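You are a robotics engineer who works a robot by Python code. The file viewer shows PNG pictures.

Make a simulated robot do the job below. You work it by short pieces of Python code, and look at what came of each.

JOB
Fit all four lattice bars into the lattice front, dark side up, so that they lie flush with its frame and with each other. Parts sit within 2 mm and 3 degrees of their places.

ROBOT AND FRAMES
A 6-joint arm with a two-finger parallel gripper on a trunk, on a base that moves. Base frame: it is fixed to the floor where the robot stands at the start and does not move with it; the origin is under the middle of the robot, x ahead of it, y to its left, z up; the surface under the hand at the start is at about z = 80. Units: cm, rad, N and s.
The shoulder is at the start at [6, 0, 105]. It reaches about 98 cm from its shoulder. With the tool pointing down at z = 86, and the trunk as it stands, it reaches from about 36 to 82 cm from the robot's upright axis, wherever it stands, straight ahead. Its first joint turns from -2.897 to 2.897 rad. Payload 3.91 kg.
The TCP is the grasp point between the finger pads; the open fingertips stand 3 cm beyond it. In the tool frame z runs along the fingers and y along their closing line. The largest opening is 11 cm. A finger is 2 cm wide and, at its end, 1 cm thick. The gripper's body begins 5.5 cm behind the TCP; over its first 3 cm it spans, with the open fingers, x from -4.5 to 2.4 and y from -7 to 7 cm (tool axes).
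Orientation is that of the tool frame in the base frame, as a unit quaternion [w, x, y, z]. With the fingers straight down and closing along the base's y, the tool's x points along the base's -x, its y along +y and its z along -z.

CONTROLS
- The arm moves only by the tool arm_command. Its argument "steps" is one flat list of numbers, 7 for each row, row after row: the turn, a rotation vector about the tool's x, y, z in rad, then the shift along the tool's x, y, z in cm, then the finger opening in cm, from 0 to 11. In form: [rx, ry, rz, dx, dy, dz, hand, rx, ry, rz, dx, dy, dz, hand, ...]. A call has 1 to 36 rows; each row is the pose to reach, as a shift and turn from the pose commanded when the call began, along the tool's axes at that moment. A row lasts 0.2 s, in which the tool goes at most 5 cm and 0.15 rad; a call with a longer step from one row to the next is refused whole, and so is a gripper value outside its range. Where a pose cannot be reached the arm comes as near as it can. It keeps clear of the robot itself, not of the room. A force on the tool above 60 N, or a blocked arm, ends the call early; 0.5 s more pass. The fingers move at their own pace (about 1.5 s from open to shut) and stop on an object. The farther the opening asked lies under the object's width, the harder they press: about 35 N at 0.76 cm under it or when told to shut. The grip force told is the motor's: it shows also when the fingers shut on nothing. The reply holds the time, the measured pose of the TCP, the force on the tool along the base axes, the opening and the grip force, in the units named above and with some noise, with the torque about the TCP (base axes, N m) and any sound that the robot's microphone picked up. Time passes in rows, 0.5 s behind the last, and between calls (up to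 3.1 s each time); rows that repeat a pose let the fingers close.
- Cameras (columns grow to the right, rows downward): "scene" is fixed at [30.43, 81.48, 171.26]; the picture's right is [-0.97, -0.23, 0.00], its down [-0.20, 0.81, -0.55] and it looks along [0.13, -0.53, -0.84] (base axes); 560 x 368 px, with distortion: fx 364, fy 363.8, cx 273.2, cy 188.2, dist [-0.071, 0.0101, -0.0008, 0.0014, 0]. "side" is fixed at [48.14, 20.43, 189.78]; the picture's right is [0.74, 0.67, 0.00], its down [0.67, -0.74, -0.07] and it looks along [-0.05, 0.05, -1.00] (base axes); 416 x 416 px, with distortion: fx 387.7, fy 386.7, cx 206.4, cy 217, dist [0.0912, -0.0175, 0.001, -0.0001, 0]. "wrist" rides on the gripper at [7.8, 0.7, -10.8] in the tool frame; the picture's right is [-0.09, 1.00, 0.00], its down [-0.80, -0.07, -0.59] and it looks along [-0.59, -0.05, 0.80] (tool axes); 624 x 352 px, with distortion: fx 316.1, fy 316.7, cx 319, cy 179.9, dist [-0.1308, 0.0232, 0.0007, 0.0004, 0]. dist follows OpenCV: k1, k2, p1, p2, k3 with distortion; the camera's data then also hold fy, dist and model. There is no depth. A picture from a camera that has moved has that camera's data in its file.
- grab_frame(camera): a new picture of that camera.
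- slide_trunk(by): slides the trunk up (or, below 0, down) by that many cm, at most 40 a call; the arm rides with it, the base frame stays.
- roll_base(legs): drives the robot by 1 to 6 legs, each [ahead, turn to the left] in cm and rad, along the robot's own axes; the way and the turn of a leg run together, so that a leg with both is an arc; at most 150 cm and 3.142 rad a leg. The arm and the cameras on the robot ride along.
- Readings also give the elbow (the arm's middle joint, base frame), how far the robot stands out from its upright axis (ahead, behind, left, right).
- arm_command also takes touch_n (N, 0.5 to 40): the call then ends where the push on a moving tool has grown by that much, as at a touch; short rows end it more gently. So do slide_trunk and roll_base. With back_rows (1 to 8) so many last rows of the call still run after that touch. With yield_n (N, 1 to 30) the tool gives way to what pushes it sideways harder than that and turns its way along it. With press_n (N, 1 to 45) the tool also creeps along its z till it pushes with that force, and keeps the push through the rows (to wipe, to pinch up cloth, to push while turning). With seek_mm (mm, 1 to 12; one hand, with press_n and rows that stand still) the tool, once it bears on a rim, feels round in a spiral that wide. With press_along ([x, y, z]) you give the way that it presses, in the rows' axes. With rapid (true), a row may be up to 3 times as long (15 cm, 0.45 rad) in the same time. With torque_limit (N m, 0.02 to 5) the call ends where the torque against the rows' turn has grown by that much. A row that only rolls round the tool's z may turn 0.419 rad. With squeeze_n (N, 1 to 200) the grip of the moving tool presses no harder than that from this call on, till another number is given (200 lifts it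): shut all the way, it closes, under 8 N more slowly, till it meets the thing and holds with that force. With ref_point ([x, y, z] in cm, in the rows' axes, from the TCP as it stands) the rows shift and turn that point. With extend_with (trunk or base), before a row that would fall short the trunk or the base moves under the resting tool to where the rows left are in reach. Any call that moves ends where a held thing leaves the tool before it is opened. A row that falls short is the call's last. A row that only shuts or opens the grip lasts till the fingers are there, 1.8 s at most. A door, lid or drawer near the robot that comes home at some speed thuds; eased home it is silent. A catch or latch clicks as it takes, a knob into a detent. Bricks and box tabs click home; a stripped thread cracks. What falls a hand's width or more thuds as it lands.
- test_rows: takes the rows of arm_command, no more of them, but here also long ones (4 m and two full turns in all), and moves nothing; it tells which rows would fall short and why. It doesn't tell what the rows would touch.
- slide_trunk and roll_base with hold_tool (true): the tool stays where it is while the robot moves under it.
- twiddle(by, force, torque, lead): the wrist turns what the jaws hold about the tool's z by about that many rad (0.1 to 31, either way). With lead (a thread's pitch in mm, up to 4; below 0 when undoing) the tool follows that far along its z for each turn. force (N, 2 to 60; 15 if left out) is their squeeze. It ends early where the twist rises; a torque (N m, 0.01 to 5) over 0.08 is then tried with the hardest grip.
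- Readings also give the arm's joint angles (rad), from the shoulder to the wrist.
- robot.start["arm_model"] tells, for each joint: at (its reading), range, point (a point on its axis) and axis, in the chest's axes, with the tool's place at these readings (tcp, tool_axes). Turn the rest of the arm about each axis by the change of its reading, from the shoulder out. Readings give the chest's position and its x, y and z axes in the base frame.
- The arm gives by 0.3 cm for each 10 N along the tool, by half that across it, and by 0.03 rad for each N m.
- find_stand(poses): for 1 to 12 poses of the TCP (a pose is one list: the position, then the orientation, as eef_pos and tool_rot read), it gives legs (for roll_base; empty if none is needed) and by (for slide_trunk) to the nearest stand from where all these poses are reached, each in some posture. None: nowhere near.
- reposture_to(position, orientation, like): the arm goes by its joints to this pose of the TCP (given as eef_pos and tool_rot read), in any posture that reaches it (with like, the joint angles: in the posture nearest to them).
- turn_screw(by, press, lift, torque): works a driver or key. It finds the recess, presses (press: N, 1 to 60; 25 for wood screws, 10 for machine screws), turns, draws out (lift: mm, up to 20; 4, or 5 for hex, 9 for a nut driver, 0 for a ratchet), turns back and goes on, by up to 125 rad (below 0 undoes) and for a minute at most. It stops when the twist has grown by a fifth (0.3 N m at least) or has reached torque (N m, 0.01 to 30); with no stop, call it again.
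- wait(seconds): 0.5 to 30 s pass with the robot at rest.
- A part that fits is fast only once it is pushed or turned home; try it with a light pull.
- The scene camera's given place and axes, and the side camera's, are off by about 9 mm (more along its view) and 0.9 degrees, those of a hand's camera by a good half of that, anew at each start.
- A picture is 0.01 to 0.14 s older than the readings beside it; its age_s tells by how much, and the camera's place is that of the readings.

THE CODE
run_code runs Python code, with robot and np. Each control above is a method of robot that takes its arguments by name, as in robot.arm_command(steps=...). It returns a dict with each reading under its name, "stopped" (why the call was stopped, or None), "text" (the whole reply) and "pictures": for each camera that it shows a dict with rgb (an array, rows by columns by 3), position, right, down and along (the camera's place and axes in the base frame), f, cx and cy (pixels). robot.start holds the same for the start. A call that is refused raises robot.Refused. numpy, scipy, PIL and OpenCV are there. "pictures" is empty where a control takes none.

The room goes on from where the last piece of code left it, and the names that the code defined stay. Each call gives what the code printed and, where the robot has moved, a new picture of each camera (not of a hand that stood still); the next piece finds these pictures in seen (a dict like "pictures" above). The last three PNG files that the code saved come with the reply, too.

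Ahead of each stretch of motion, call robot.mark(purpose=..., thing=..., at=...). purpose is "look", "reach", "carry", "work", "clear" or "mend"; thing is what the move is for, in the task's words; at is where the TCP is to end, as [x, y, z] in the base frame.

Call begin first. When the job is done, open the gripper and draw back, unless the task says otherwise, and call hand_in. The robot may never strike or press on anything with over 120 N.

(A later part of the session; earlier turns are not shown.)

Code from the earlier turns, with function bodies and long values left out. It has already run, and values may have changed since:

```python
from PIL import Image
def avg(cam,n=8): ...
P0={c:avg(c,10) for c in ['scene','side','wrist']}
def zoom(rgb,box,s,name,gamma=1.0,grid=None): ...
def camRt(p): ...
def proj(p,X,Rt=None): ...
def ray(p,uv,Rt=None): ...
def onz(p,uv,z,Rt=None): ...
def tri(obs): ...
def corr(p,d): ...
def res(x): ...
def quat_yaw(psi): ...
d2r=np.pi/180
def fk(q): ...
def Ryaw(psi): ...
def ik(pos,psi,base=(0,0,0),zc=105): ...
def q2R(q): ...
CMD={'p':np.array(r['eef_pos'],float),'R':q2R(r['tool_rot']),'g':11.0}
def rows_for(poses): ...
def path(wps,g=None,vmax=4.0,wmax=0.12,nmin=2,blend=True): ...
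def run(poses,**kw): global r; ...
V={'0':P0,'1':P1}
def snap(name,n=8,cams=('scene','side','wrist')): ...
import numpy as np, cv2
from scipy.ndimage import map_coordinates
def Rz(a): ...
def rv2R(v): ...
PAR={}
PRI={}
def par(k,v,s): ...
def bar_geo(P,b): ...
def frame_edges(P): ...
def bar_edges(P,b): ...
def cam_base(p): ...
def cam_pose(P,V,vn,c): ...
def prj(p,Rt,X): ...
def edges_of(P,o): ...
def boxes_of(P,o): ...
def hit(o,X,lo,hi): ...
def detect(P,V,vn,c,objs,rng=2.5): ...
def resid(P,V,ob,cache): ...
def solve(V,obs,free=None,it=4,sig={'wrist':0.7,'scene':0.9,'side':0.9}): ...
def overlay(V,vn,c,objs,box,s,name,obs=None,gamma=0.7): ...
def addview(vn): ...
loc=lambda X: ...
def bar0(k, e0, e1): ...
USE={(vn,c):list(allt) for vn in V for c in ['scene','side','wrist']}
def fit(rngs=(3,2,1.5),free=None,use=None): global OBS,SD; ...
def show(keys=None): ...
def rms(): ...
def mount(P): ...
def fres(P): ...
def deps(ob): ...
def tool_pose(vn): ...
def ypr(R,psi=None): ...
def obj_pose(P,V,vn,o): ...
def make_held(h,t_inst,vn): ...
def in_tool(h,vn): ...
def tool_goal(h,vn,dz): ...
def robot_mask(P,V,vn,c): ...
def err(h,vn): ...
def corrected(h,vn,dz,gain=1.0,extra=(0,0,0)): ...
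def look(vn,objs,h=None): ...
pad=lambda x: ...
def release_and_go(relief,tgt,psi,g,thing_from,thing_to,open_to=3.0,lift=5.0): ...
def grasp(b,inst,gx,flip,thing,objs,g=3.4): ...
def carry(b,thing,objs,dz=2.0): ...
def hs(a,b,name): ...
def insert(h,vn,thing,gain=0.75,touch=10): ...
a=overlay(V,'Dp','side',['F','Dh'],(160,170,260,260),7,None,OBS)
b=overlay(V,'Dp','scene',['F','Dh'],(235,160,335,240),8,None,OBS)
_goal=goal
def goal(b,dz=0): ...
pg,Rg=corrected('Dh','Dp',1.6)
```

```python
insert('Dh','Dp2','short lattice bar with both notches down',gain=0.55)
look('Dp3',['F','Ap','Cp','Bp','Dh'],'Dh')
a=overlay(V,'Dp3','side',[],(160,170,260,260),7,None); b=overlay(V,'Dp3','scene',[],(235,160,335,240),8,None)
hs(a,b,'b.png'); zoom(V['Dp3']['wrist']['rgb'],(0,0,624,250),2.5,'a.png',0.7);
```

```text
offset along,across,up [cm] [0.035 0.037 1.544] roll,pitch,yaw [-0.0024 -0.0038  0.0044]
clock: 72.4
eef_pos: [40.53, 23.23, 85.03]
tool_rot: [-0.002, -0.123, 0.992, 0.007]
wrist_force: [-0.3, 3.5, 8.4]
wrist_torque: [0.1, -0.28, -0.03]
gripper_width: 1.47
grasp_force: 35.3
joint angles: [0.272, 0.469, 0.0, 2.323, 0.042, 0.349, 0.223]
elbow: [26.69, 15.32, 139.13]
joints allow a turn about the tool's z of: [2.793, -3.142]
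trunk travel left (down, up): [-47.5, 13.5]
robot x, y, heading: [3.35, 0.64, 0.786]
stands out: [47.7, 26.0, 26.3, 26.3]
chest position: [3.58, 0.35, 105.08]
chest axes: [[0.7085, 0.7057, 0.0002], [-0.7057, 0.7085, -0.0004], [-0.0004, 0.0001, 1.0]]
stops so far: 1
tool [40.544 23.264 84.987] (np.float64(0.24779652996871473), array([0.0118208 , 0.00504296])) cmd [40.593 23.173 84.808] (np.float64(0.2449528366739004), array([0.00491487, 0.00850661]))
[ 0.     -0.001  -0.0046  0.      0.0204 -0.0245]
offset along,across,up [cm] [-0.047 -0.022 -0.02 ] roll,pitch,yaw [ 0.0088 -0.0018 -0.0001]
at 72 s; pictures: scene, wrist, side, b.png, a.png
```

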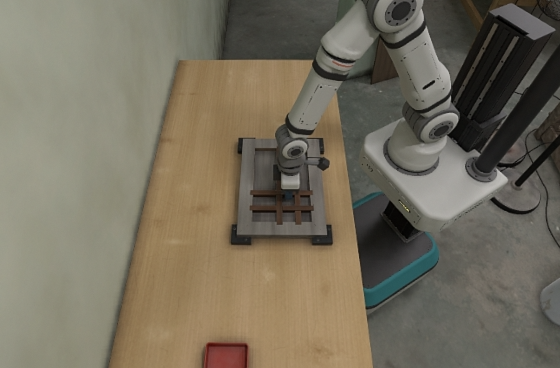

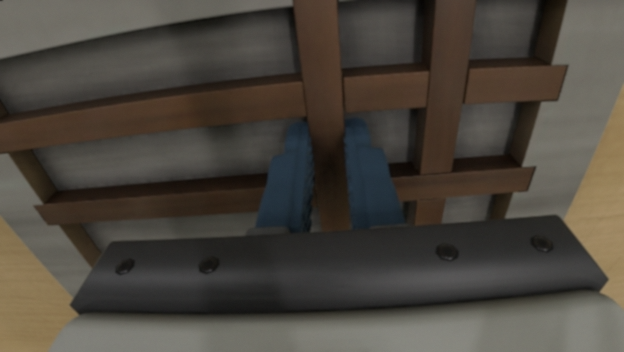

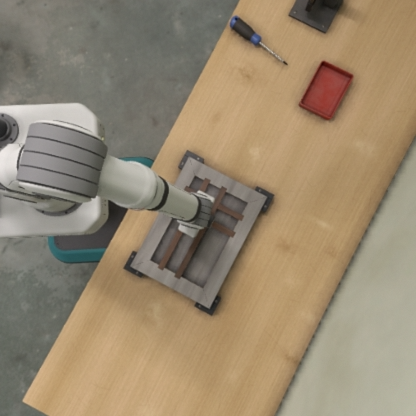

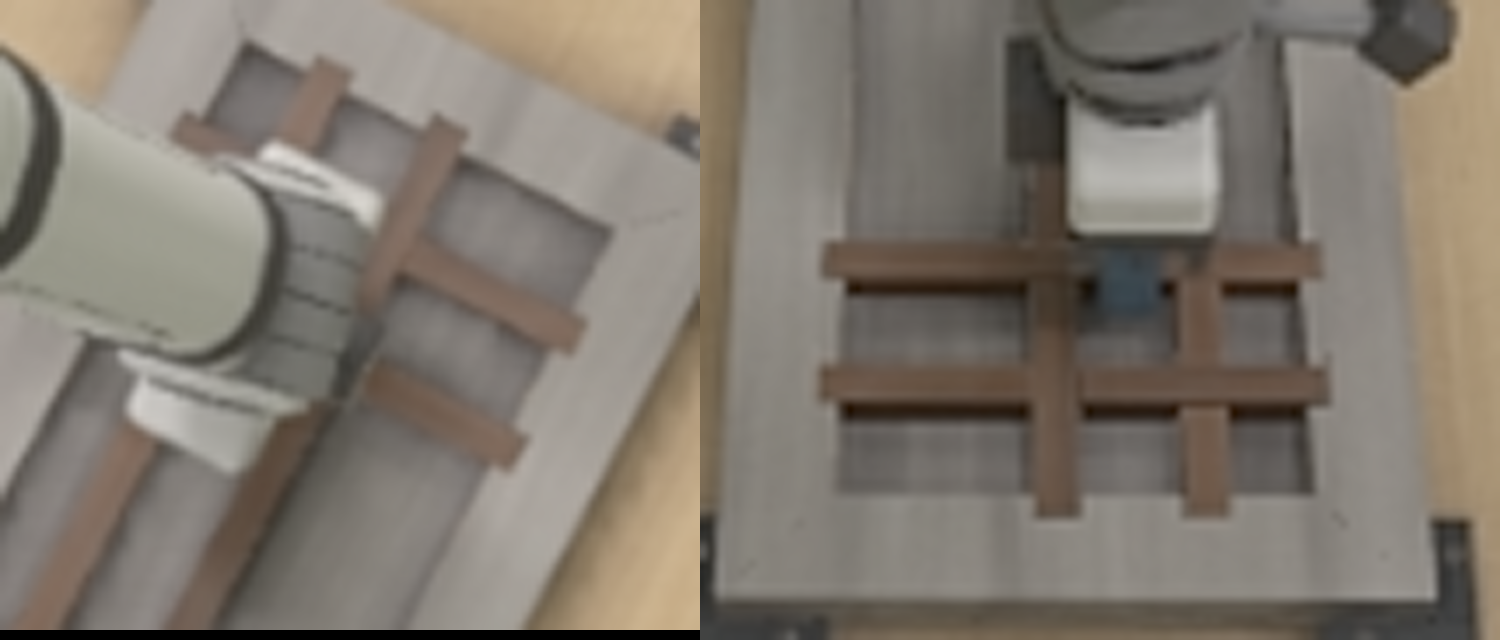

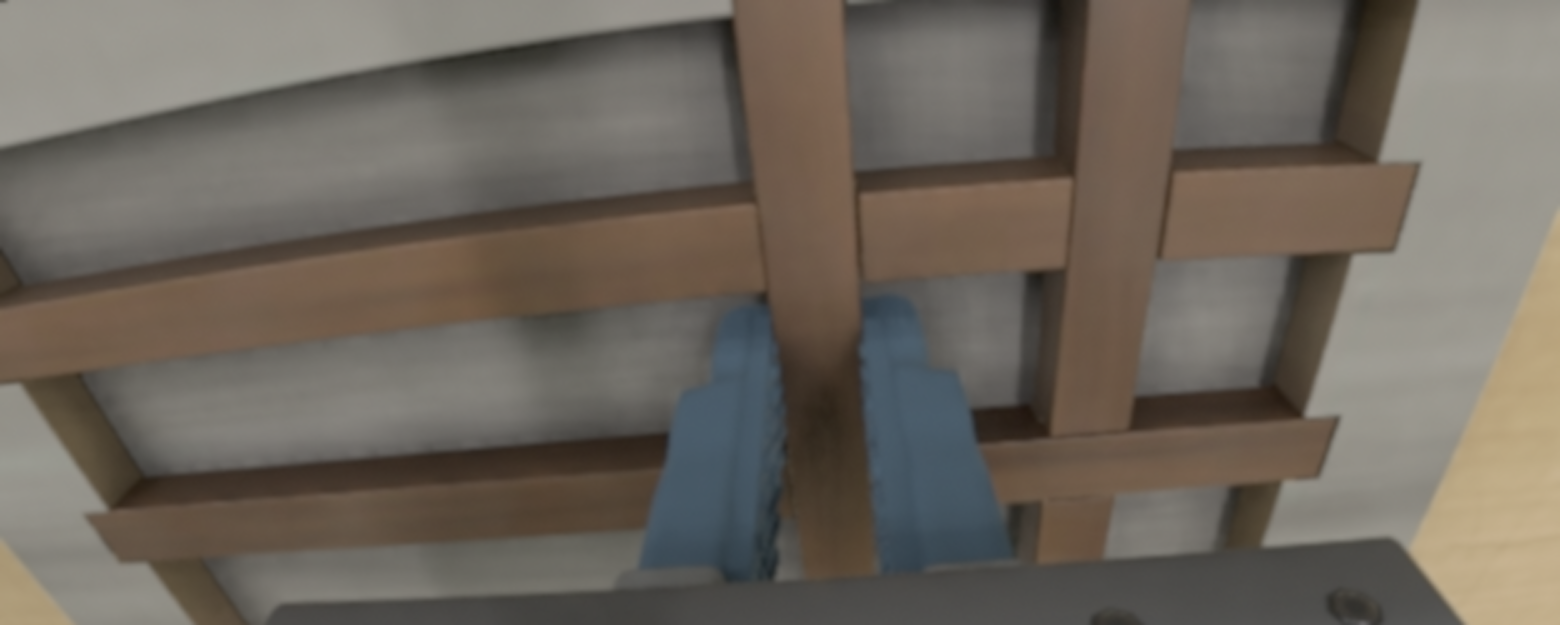

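```python
p=CMD['p'].copy(); R0=CMD['R'].copy(); th='short lattice bar with both notches down'
robot.mark(purpose='work',thing=th+' (press home)',at=(p-[0,0,0.1]).tolist())
run([(p-[0,0,0.15],R0,0.0),(p-[0,0,0.3],R0,0.0),(p-[0,0,0.3],R0,0.0)])
look('Dp4',['F','Ap','Cp','Bp','Dh'],'Dh')
release_and_go(0.48,None,None,None,th,None)
tgt=np.array([35.0,23.5,103.0])
robot.mark(purpose='clear',thing='lattice front',at=tgt.tolist())
run(path([(tgt,Ryaw(0.247))],g=10.0,vmax=3.5))
snap('End',12); addview('End')
zoom(V['End']['wrist']['rgb'],(80,0,560,240),3.2,'a.png',0.7)
a=overlay(V,'End','side',[],(120,150,280,315),5,None); b=overlay(V,'End','scene',[],(228,130,335,248),7,None); hs(a,b,'b.png')
```

```text
clock: 73.1
eef_pos: [40.53, 23.23, 85.03]
tool_rot: [-0.003, -0.122, 0.993, 0.005]
wrist_force: [-3.1, 2.6, 15.2]
wrist_torque: [0.02, -0.12, -0.04]
gripper_width: 1.47
grasp_force: 35.1
joint angles: [0.272, 0.471, 0.0, 2.321, 0.038, 0.351, 0.227]
elbow: [26.69, 14.74, 138.86]
joints allow a turn about the tool's z of: [2.793, -3.142]
trunk travel left (down, up): [-47.5, 13.5]
robot x, y, heading: [3.34, 0.64, 0.786]
stands out: [47.7, 26.0, 26.3, 26.3]
chest position: [3.54, 0.33, 105.08]
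chest axes: [[0.7085, 0.7057, 0.0007], [-0.7057, 0.7085, -0.0005], [-0.0008, -0.0001, 1.0]]
stops so far: 1
tool [40.547 23.265 84.981] (np.float64(0.24818067370267533), array([0.01045282, 0.00497937])) cmd [40.593 23.173 84.508] (np.float64(0.2449528366739004), array([0.00491487, 0.00850661]))
[ 0.     -0.0009 -0.0053  0.      0.0158 -0.0236]
offset along,across,up [cm] [-0.045 -0.029 -0.026] roll,pitch,yaw [ 0.0074 -0.0015 -0.0005]
clock: 75.0
eef_pos: [40.52, 23.22, 89.83]
tool_rot: [-0.003, -0.123, 0.992, 0.005]
wrist_force: [0.6, 0.0, -0.5]
wrist_torque: [0.04, 0.02, -0.01]
gripper_width: 2.99
grasp_force: 0.0
joint angles: [0.274, 0.346, 0.0, 2.314, 0.028, 0.482, 0.237]
elbow: [22.69, 12.91, 141.21]
joints allow a turn about the tool's z of: [2.793, -3.142]
trunk travel left (down, up): [-47.5, 13.5]
robot x, y, heading: [3.35, 0.64, 0.786]
stands out: [47.8, 26.0, 26.3, 26.3]
chest position: [3.75, 0.21, 105.01]
chest axes: [[0.7085, 0.7057, -0.0005], [-0.7057, 0.7085, 0.0001], [0.0005, 0.0003, 1.0]]
stops so far: 1
clock: 76.8
eef_pos: [34.83, 23.5, 102.99]
tool_rot: [0.001, -0.123, 0.992, 0.003]
wrist_force: [0.2, 0.0, -0.1]
wrist_torque: [0.03, 0.02, 0.03]
gripper_width: 10.0
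grasp_force: 0.1
joint angles: [0.178, -0.03, 0.0, 2.321, 0.007, 0.846, 0.356]
elbow: [9.82, 6.29, 145.31]
joints allow a turn about the tool's z of: [2.618, -3.316]
trunk travel left (down, up): [-47.5, 13.5]
robot x, y, heading: [3.35, 0.64, 0.786]
stands out: [43.6, 26.0, 26.3, 26.3]
chest position: [3.7, 0.18, 105.01]
chest axes: [[0.7085, 0.7057, 0.0001], [-0.7057, 0.7085, 0.0], [0.0, 0.0, 1.0]]
stops so far: 1
at 77 s; pictures: scene, wrist, side, a.png, b.png
```

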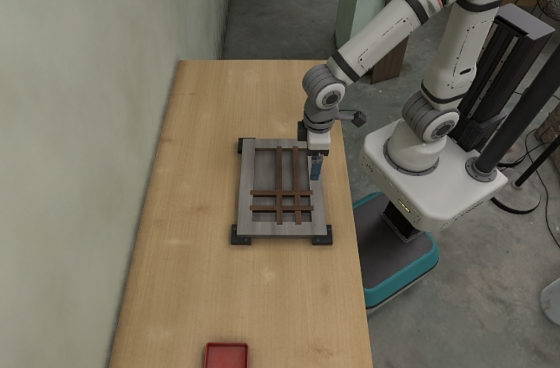

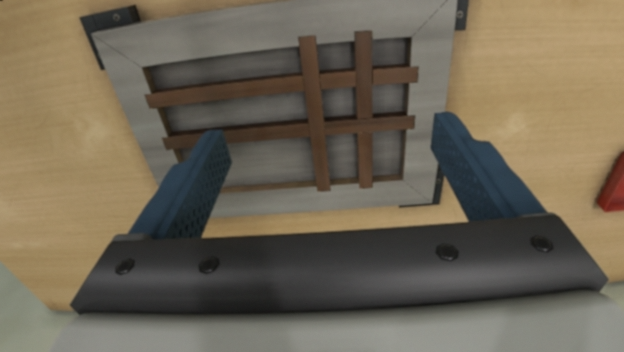

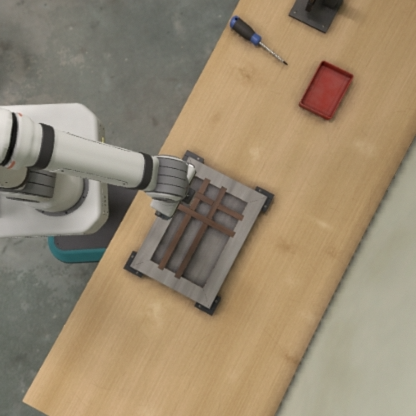

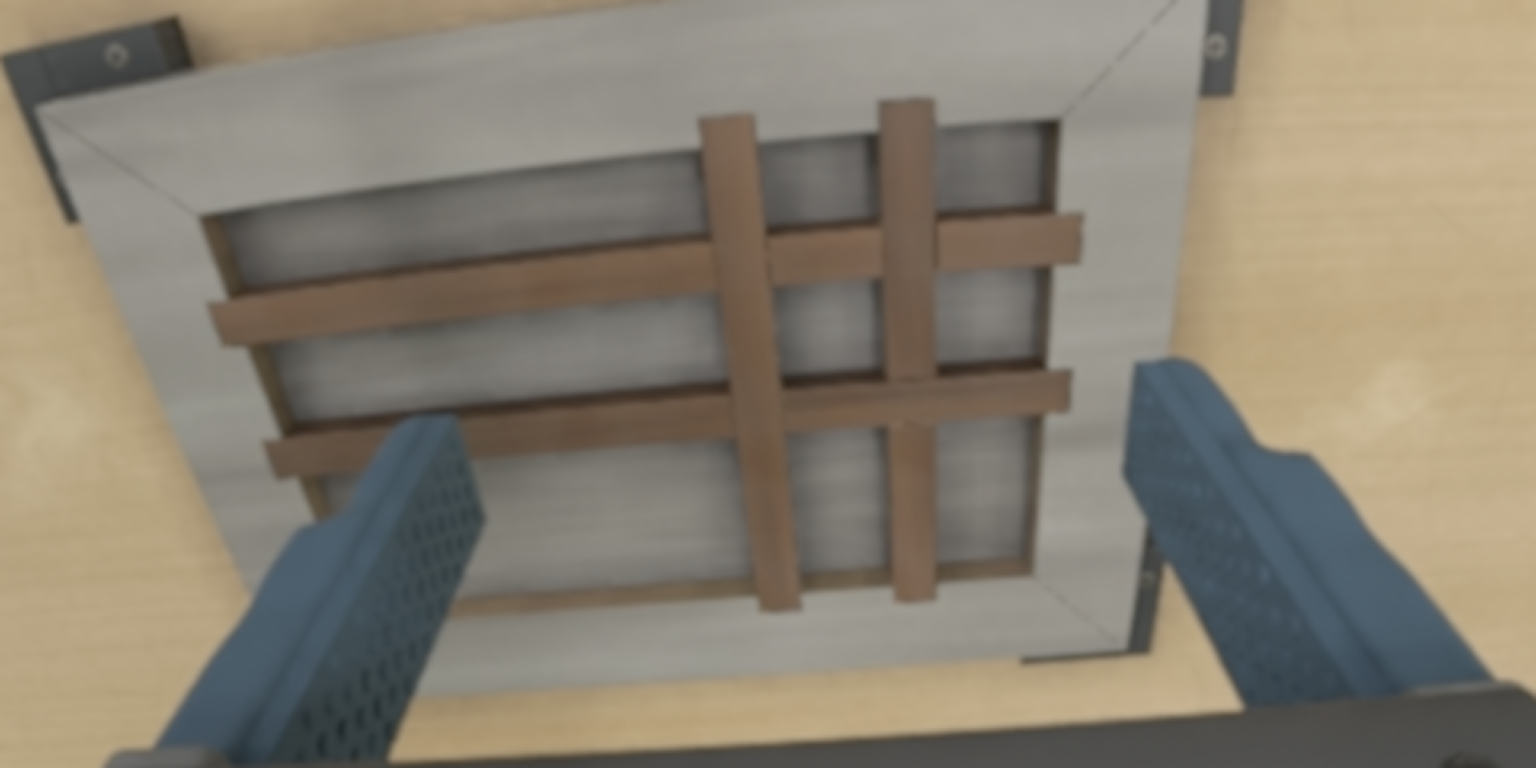

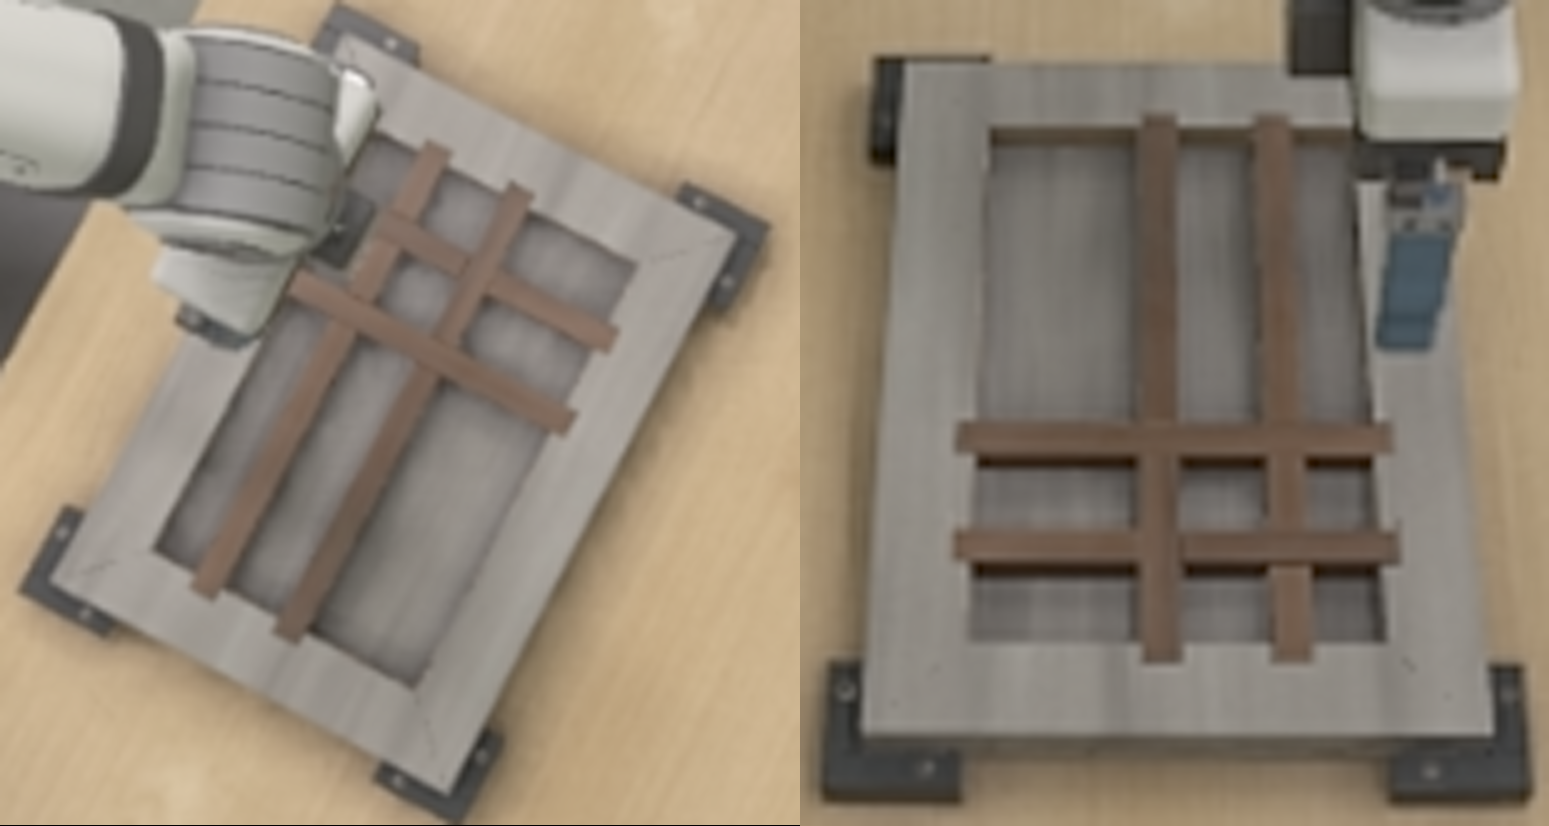

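```python
G=PAR['FG']; nom={'A':[G[4],0,0,np.pi/2,0],'B':[G[5],0,0,np.pi/2,0],'C':[0,G[6],0,0,0],'D':[0,G[7],0,0,0]}
for b in 'ABCD': par(b+'pE',nom[b],[0.3,0.3,0.3,0.03,0.03])
objs=['F']+[b+'pE' for b in 'ABCD']
u={(vn,c):objs for vn in ['End'] for c in ['scene','side','wrist']}; u[('Dp4','wrist')]=objs
fit((4,2,1.5),free=['n_End','n_Dp4']+objs[1:],use=u)
for b in 'ABCD':
    d=PAR[b+'pE']-nom[b]; print(b,'du,dv,dz mm',np.round(d[:3]*10,2),'+-',np.round(SD[b+'pE'][:3]*10,2),'yaw,pitch deg',np.round(d[3:]/d2r,2))
_=overlay(V,'End','wrist',objs,(120,20,440,210),4.8,'a.png')
dif=np.abs(V['End']['side']['rgb']-P0['side']['rgb']).mean(2)
Image.fromarray(cv2.resize(np.clip(dif*6,0,255).astype(np.uint8),None,fx=2,fy=2)).save('b.png')
```

```text
A du,dv,dz mm [-0.53 -0.   -0.08] +- [0.29 3.   0.71] yaw,pitch deg [ 0.04 -0.09]
B du,dv,dz mm [ 0.08 -0.   -0.35] +- [0.28 3.   0.37] yaw,pitch deg [-0.05 -0.08]
C du,dv,dz mm [-0.    0.02 -1.12] +- [3.   0.22 0.56] yaw,pitch deg [0.04 0.26]
D du,dv,dz mm [ 0.01 -0.31 -0.4 ] +- [3.   0.29 1.11] yaw,pitch deg [ 0.2  -1.28]
at 77 s; pictures: a.png, b.png
```

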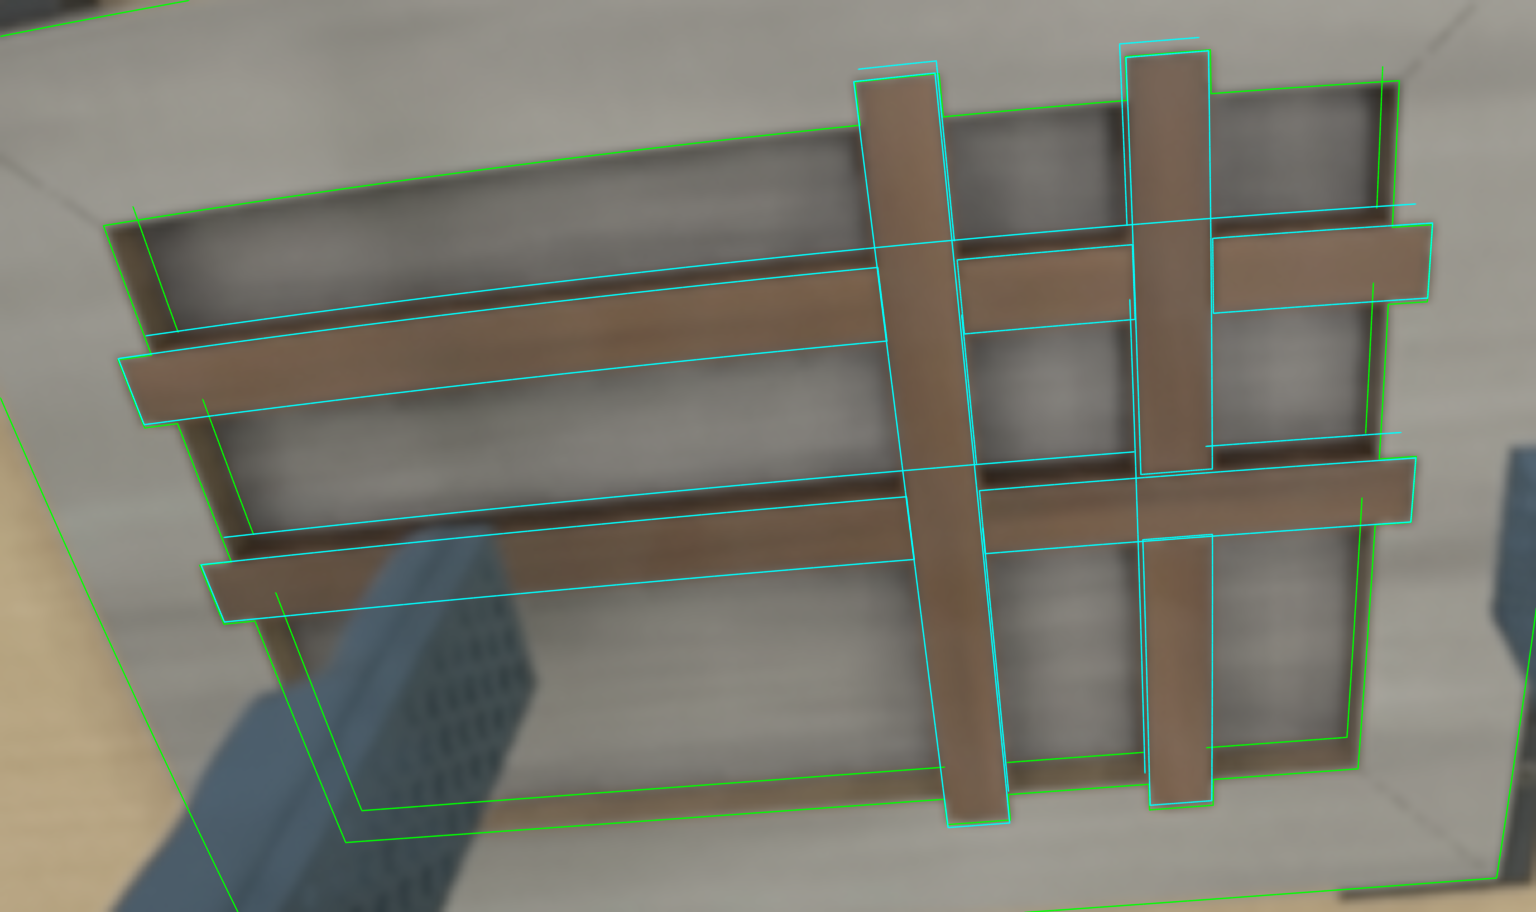

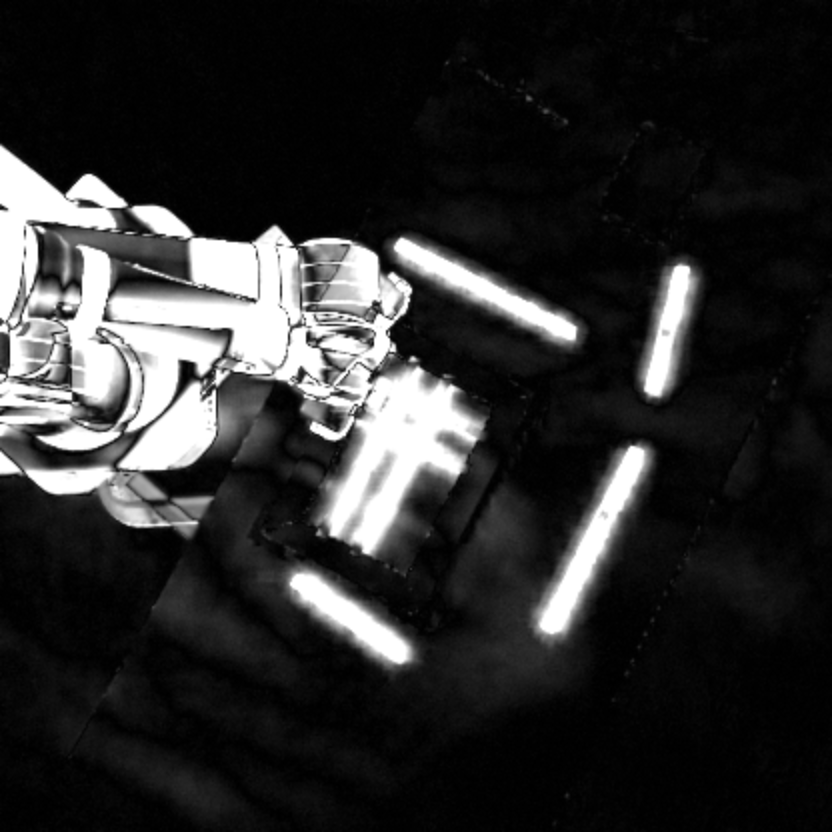

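```python
print({b:np.round(SD[b+'pE'][4]/d2r,2) for b in 'ABCD'})
# height of each short bar's far top edge along its length, from the oblique scene camera
p=V['End']['scene']; Rt=cam_pose(PAR,V,'End','scene'); f=PAR['F']; Rf=Rz(f[3]); G=PAR['FG']
for b,v in (('D',G[7]-0.03),('C',G[6])):
    out=[]
    for u_ in (-8.7,-7.3,-6.5,-2.5,-1.5,3,5,7,8.7):
        zs=np.linspace(-1.2,1.2,97); X=f[:3]+(np.c_[np.full(97,u_),np.full(97,v-0.79),zs])@Rf.T; uv=prj(p,Rt,X)
        I=np.stack([map_coordinates(ch,[uv[:,1],uv[:,0]],order=3,prefilter=False) for ch in p['_c']],-1)
        g=np.linalg.norm(np.gradient(I,axis=0),axis=1); out.append(round(float(zs[g.argmax()])*10,1))
    print(b,'mm above frame',out)
w=V['End']['wrist']['rgb']
a=zoom(w,(300,165,390,205),12,None,0.7); b=zoom(w,(290,22,380,62),12,None,0.7)
Image.fromarray(np.vstack([a,b])).save('a.png')
```

```text
{'A': np.float64(0.48), 'B': np.float64(0.27), 'C': np.float64(0.65), 'D': np.float64(0.92)}
D mm above frame [2.0, -2.3, 2.0, 0.7, 1.0, 1.0, 1.5, 1.5, 1.5]
C mm above frame [-0.5, 7.0, -0.7, -1.2, -1.2, -1.2, -1.2, -0.5, -0.5]
at 77 s; pictures: a.png
```

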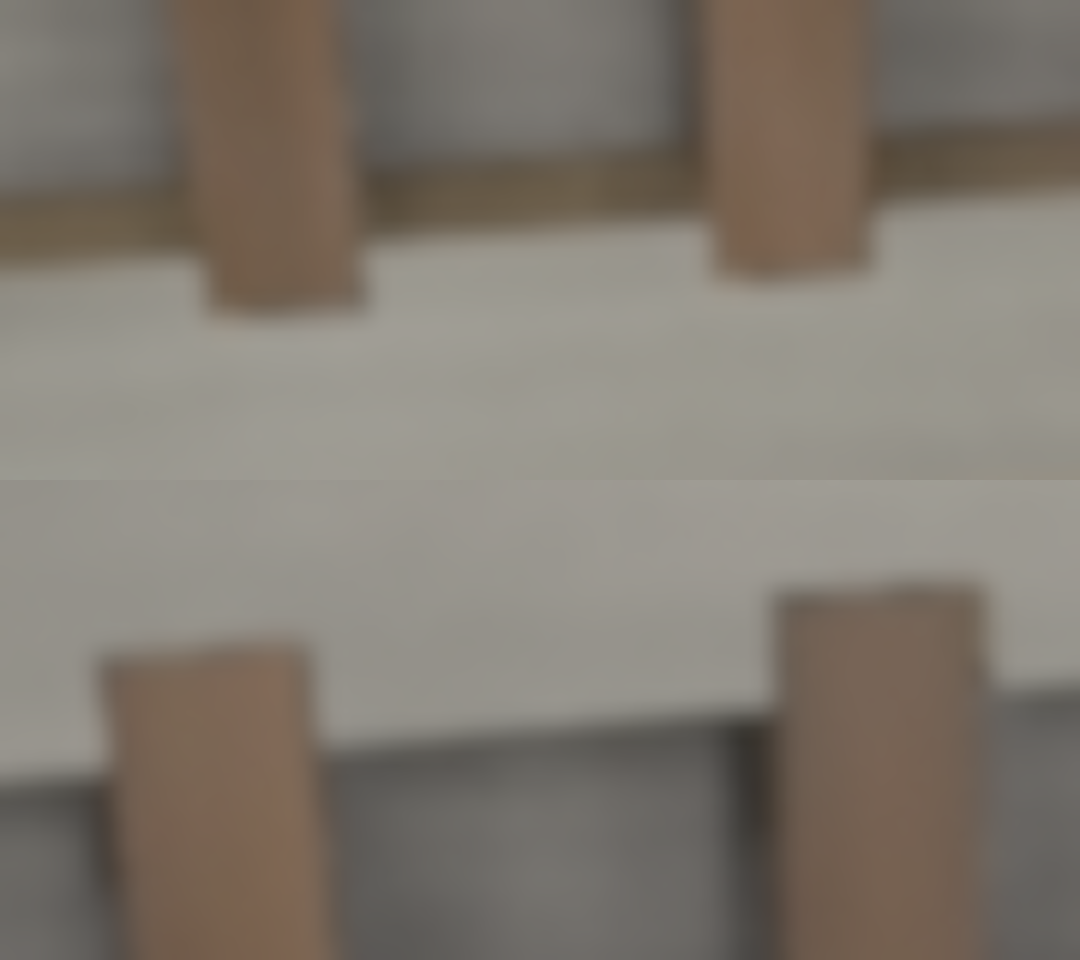

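```python
for b,v0,v1 in (('A','Ac','Ap3'),('C','Cc','Cp3'),('B','Bc','Bp3'),('D','Dc','Dp4')):
    print(b,'rise cm',round(tool_pose(v1)[1][2]-tool_pose(v0)[1][2],3))
print('table to panel floor',round(PAR['F'][2]-PAR['FG'][10]-PAR['zt'][0],3))
for vn in ('Dc','Dp','Dp2','Dp3','Dp4'):
    im=V[vn]['wrist']['rgb']; ch=(im[...,0]-im[...,2])/(im.sum(2)+1); ws=[]
    for row in list(range(14,58,4)):
        pr=cv2.resize(im[row-1:row+2,280:350].mean(0)[None].astype(np.float32),None,fx=10,fy=1,interpolation=cv2.INTER_CUBIC)[0]
        g=np.linalg.norm(pr[10:]-pr[:-10],axis=1); xs=280+(np.arange(len(g))+5.5)/10-0.5
        l=293.3+row*0.125; rr=336.7+row*0.06
        a=xs[np.argmax(g*(abs(xs-l)<2.5))]; c=xs[np.argmax(g*(abs(xs-rr)<2.5))]; ws.append(c-a)
    print(vn,'width px',round(float(np.median(ws)),2))
```

```text
A rise cm 1.723
C rise cm 1.663
B rise cm 1.678
D rise cm 1.722
table to panel floor 1.721
Dc width px 42.3
Dp width px 40.6
Dp2 width px 40.6
Dp3 width px 41.0
Dp4 width px 41.0
at 77 s; pictures: none, as the robot has not moved
```

Request:
hand_in()

```text
Handed in.
```

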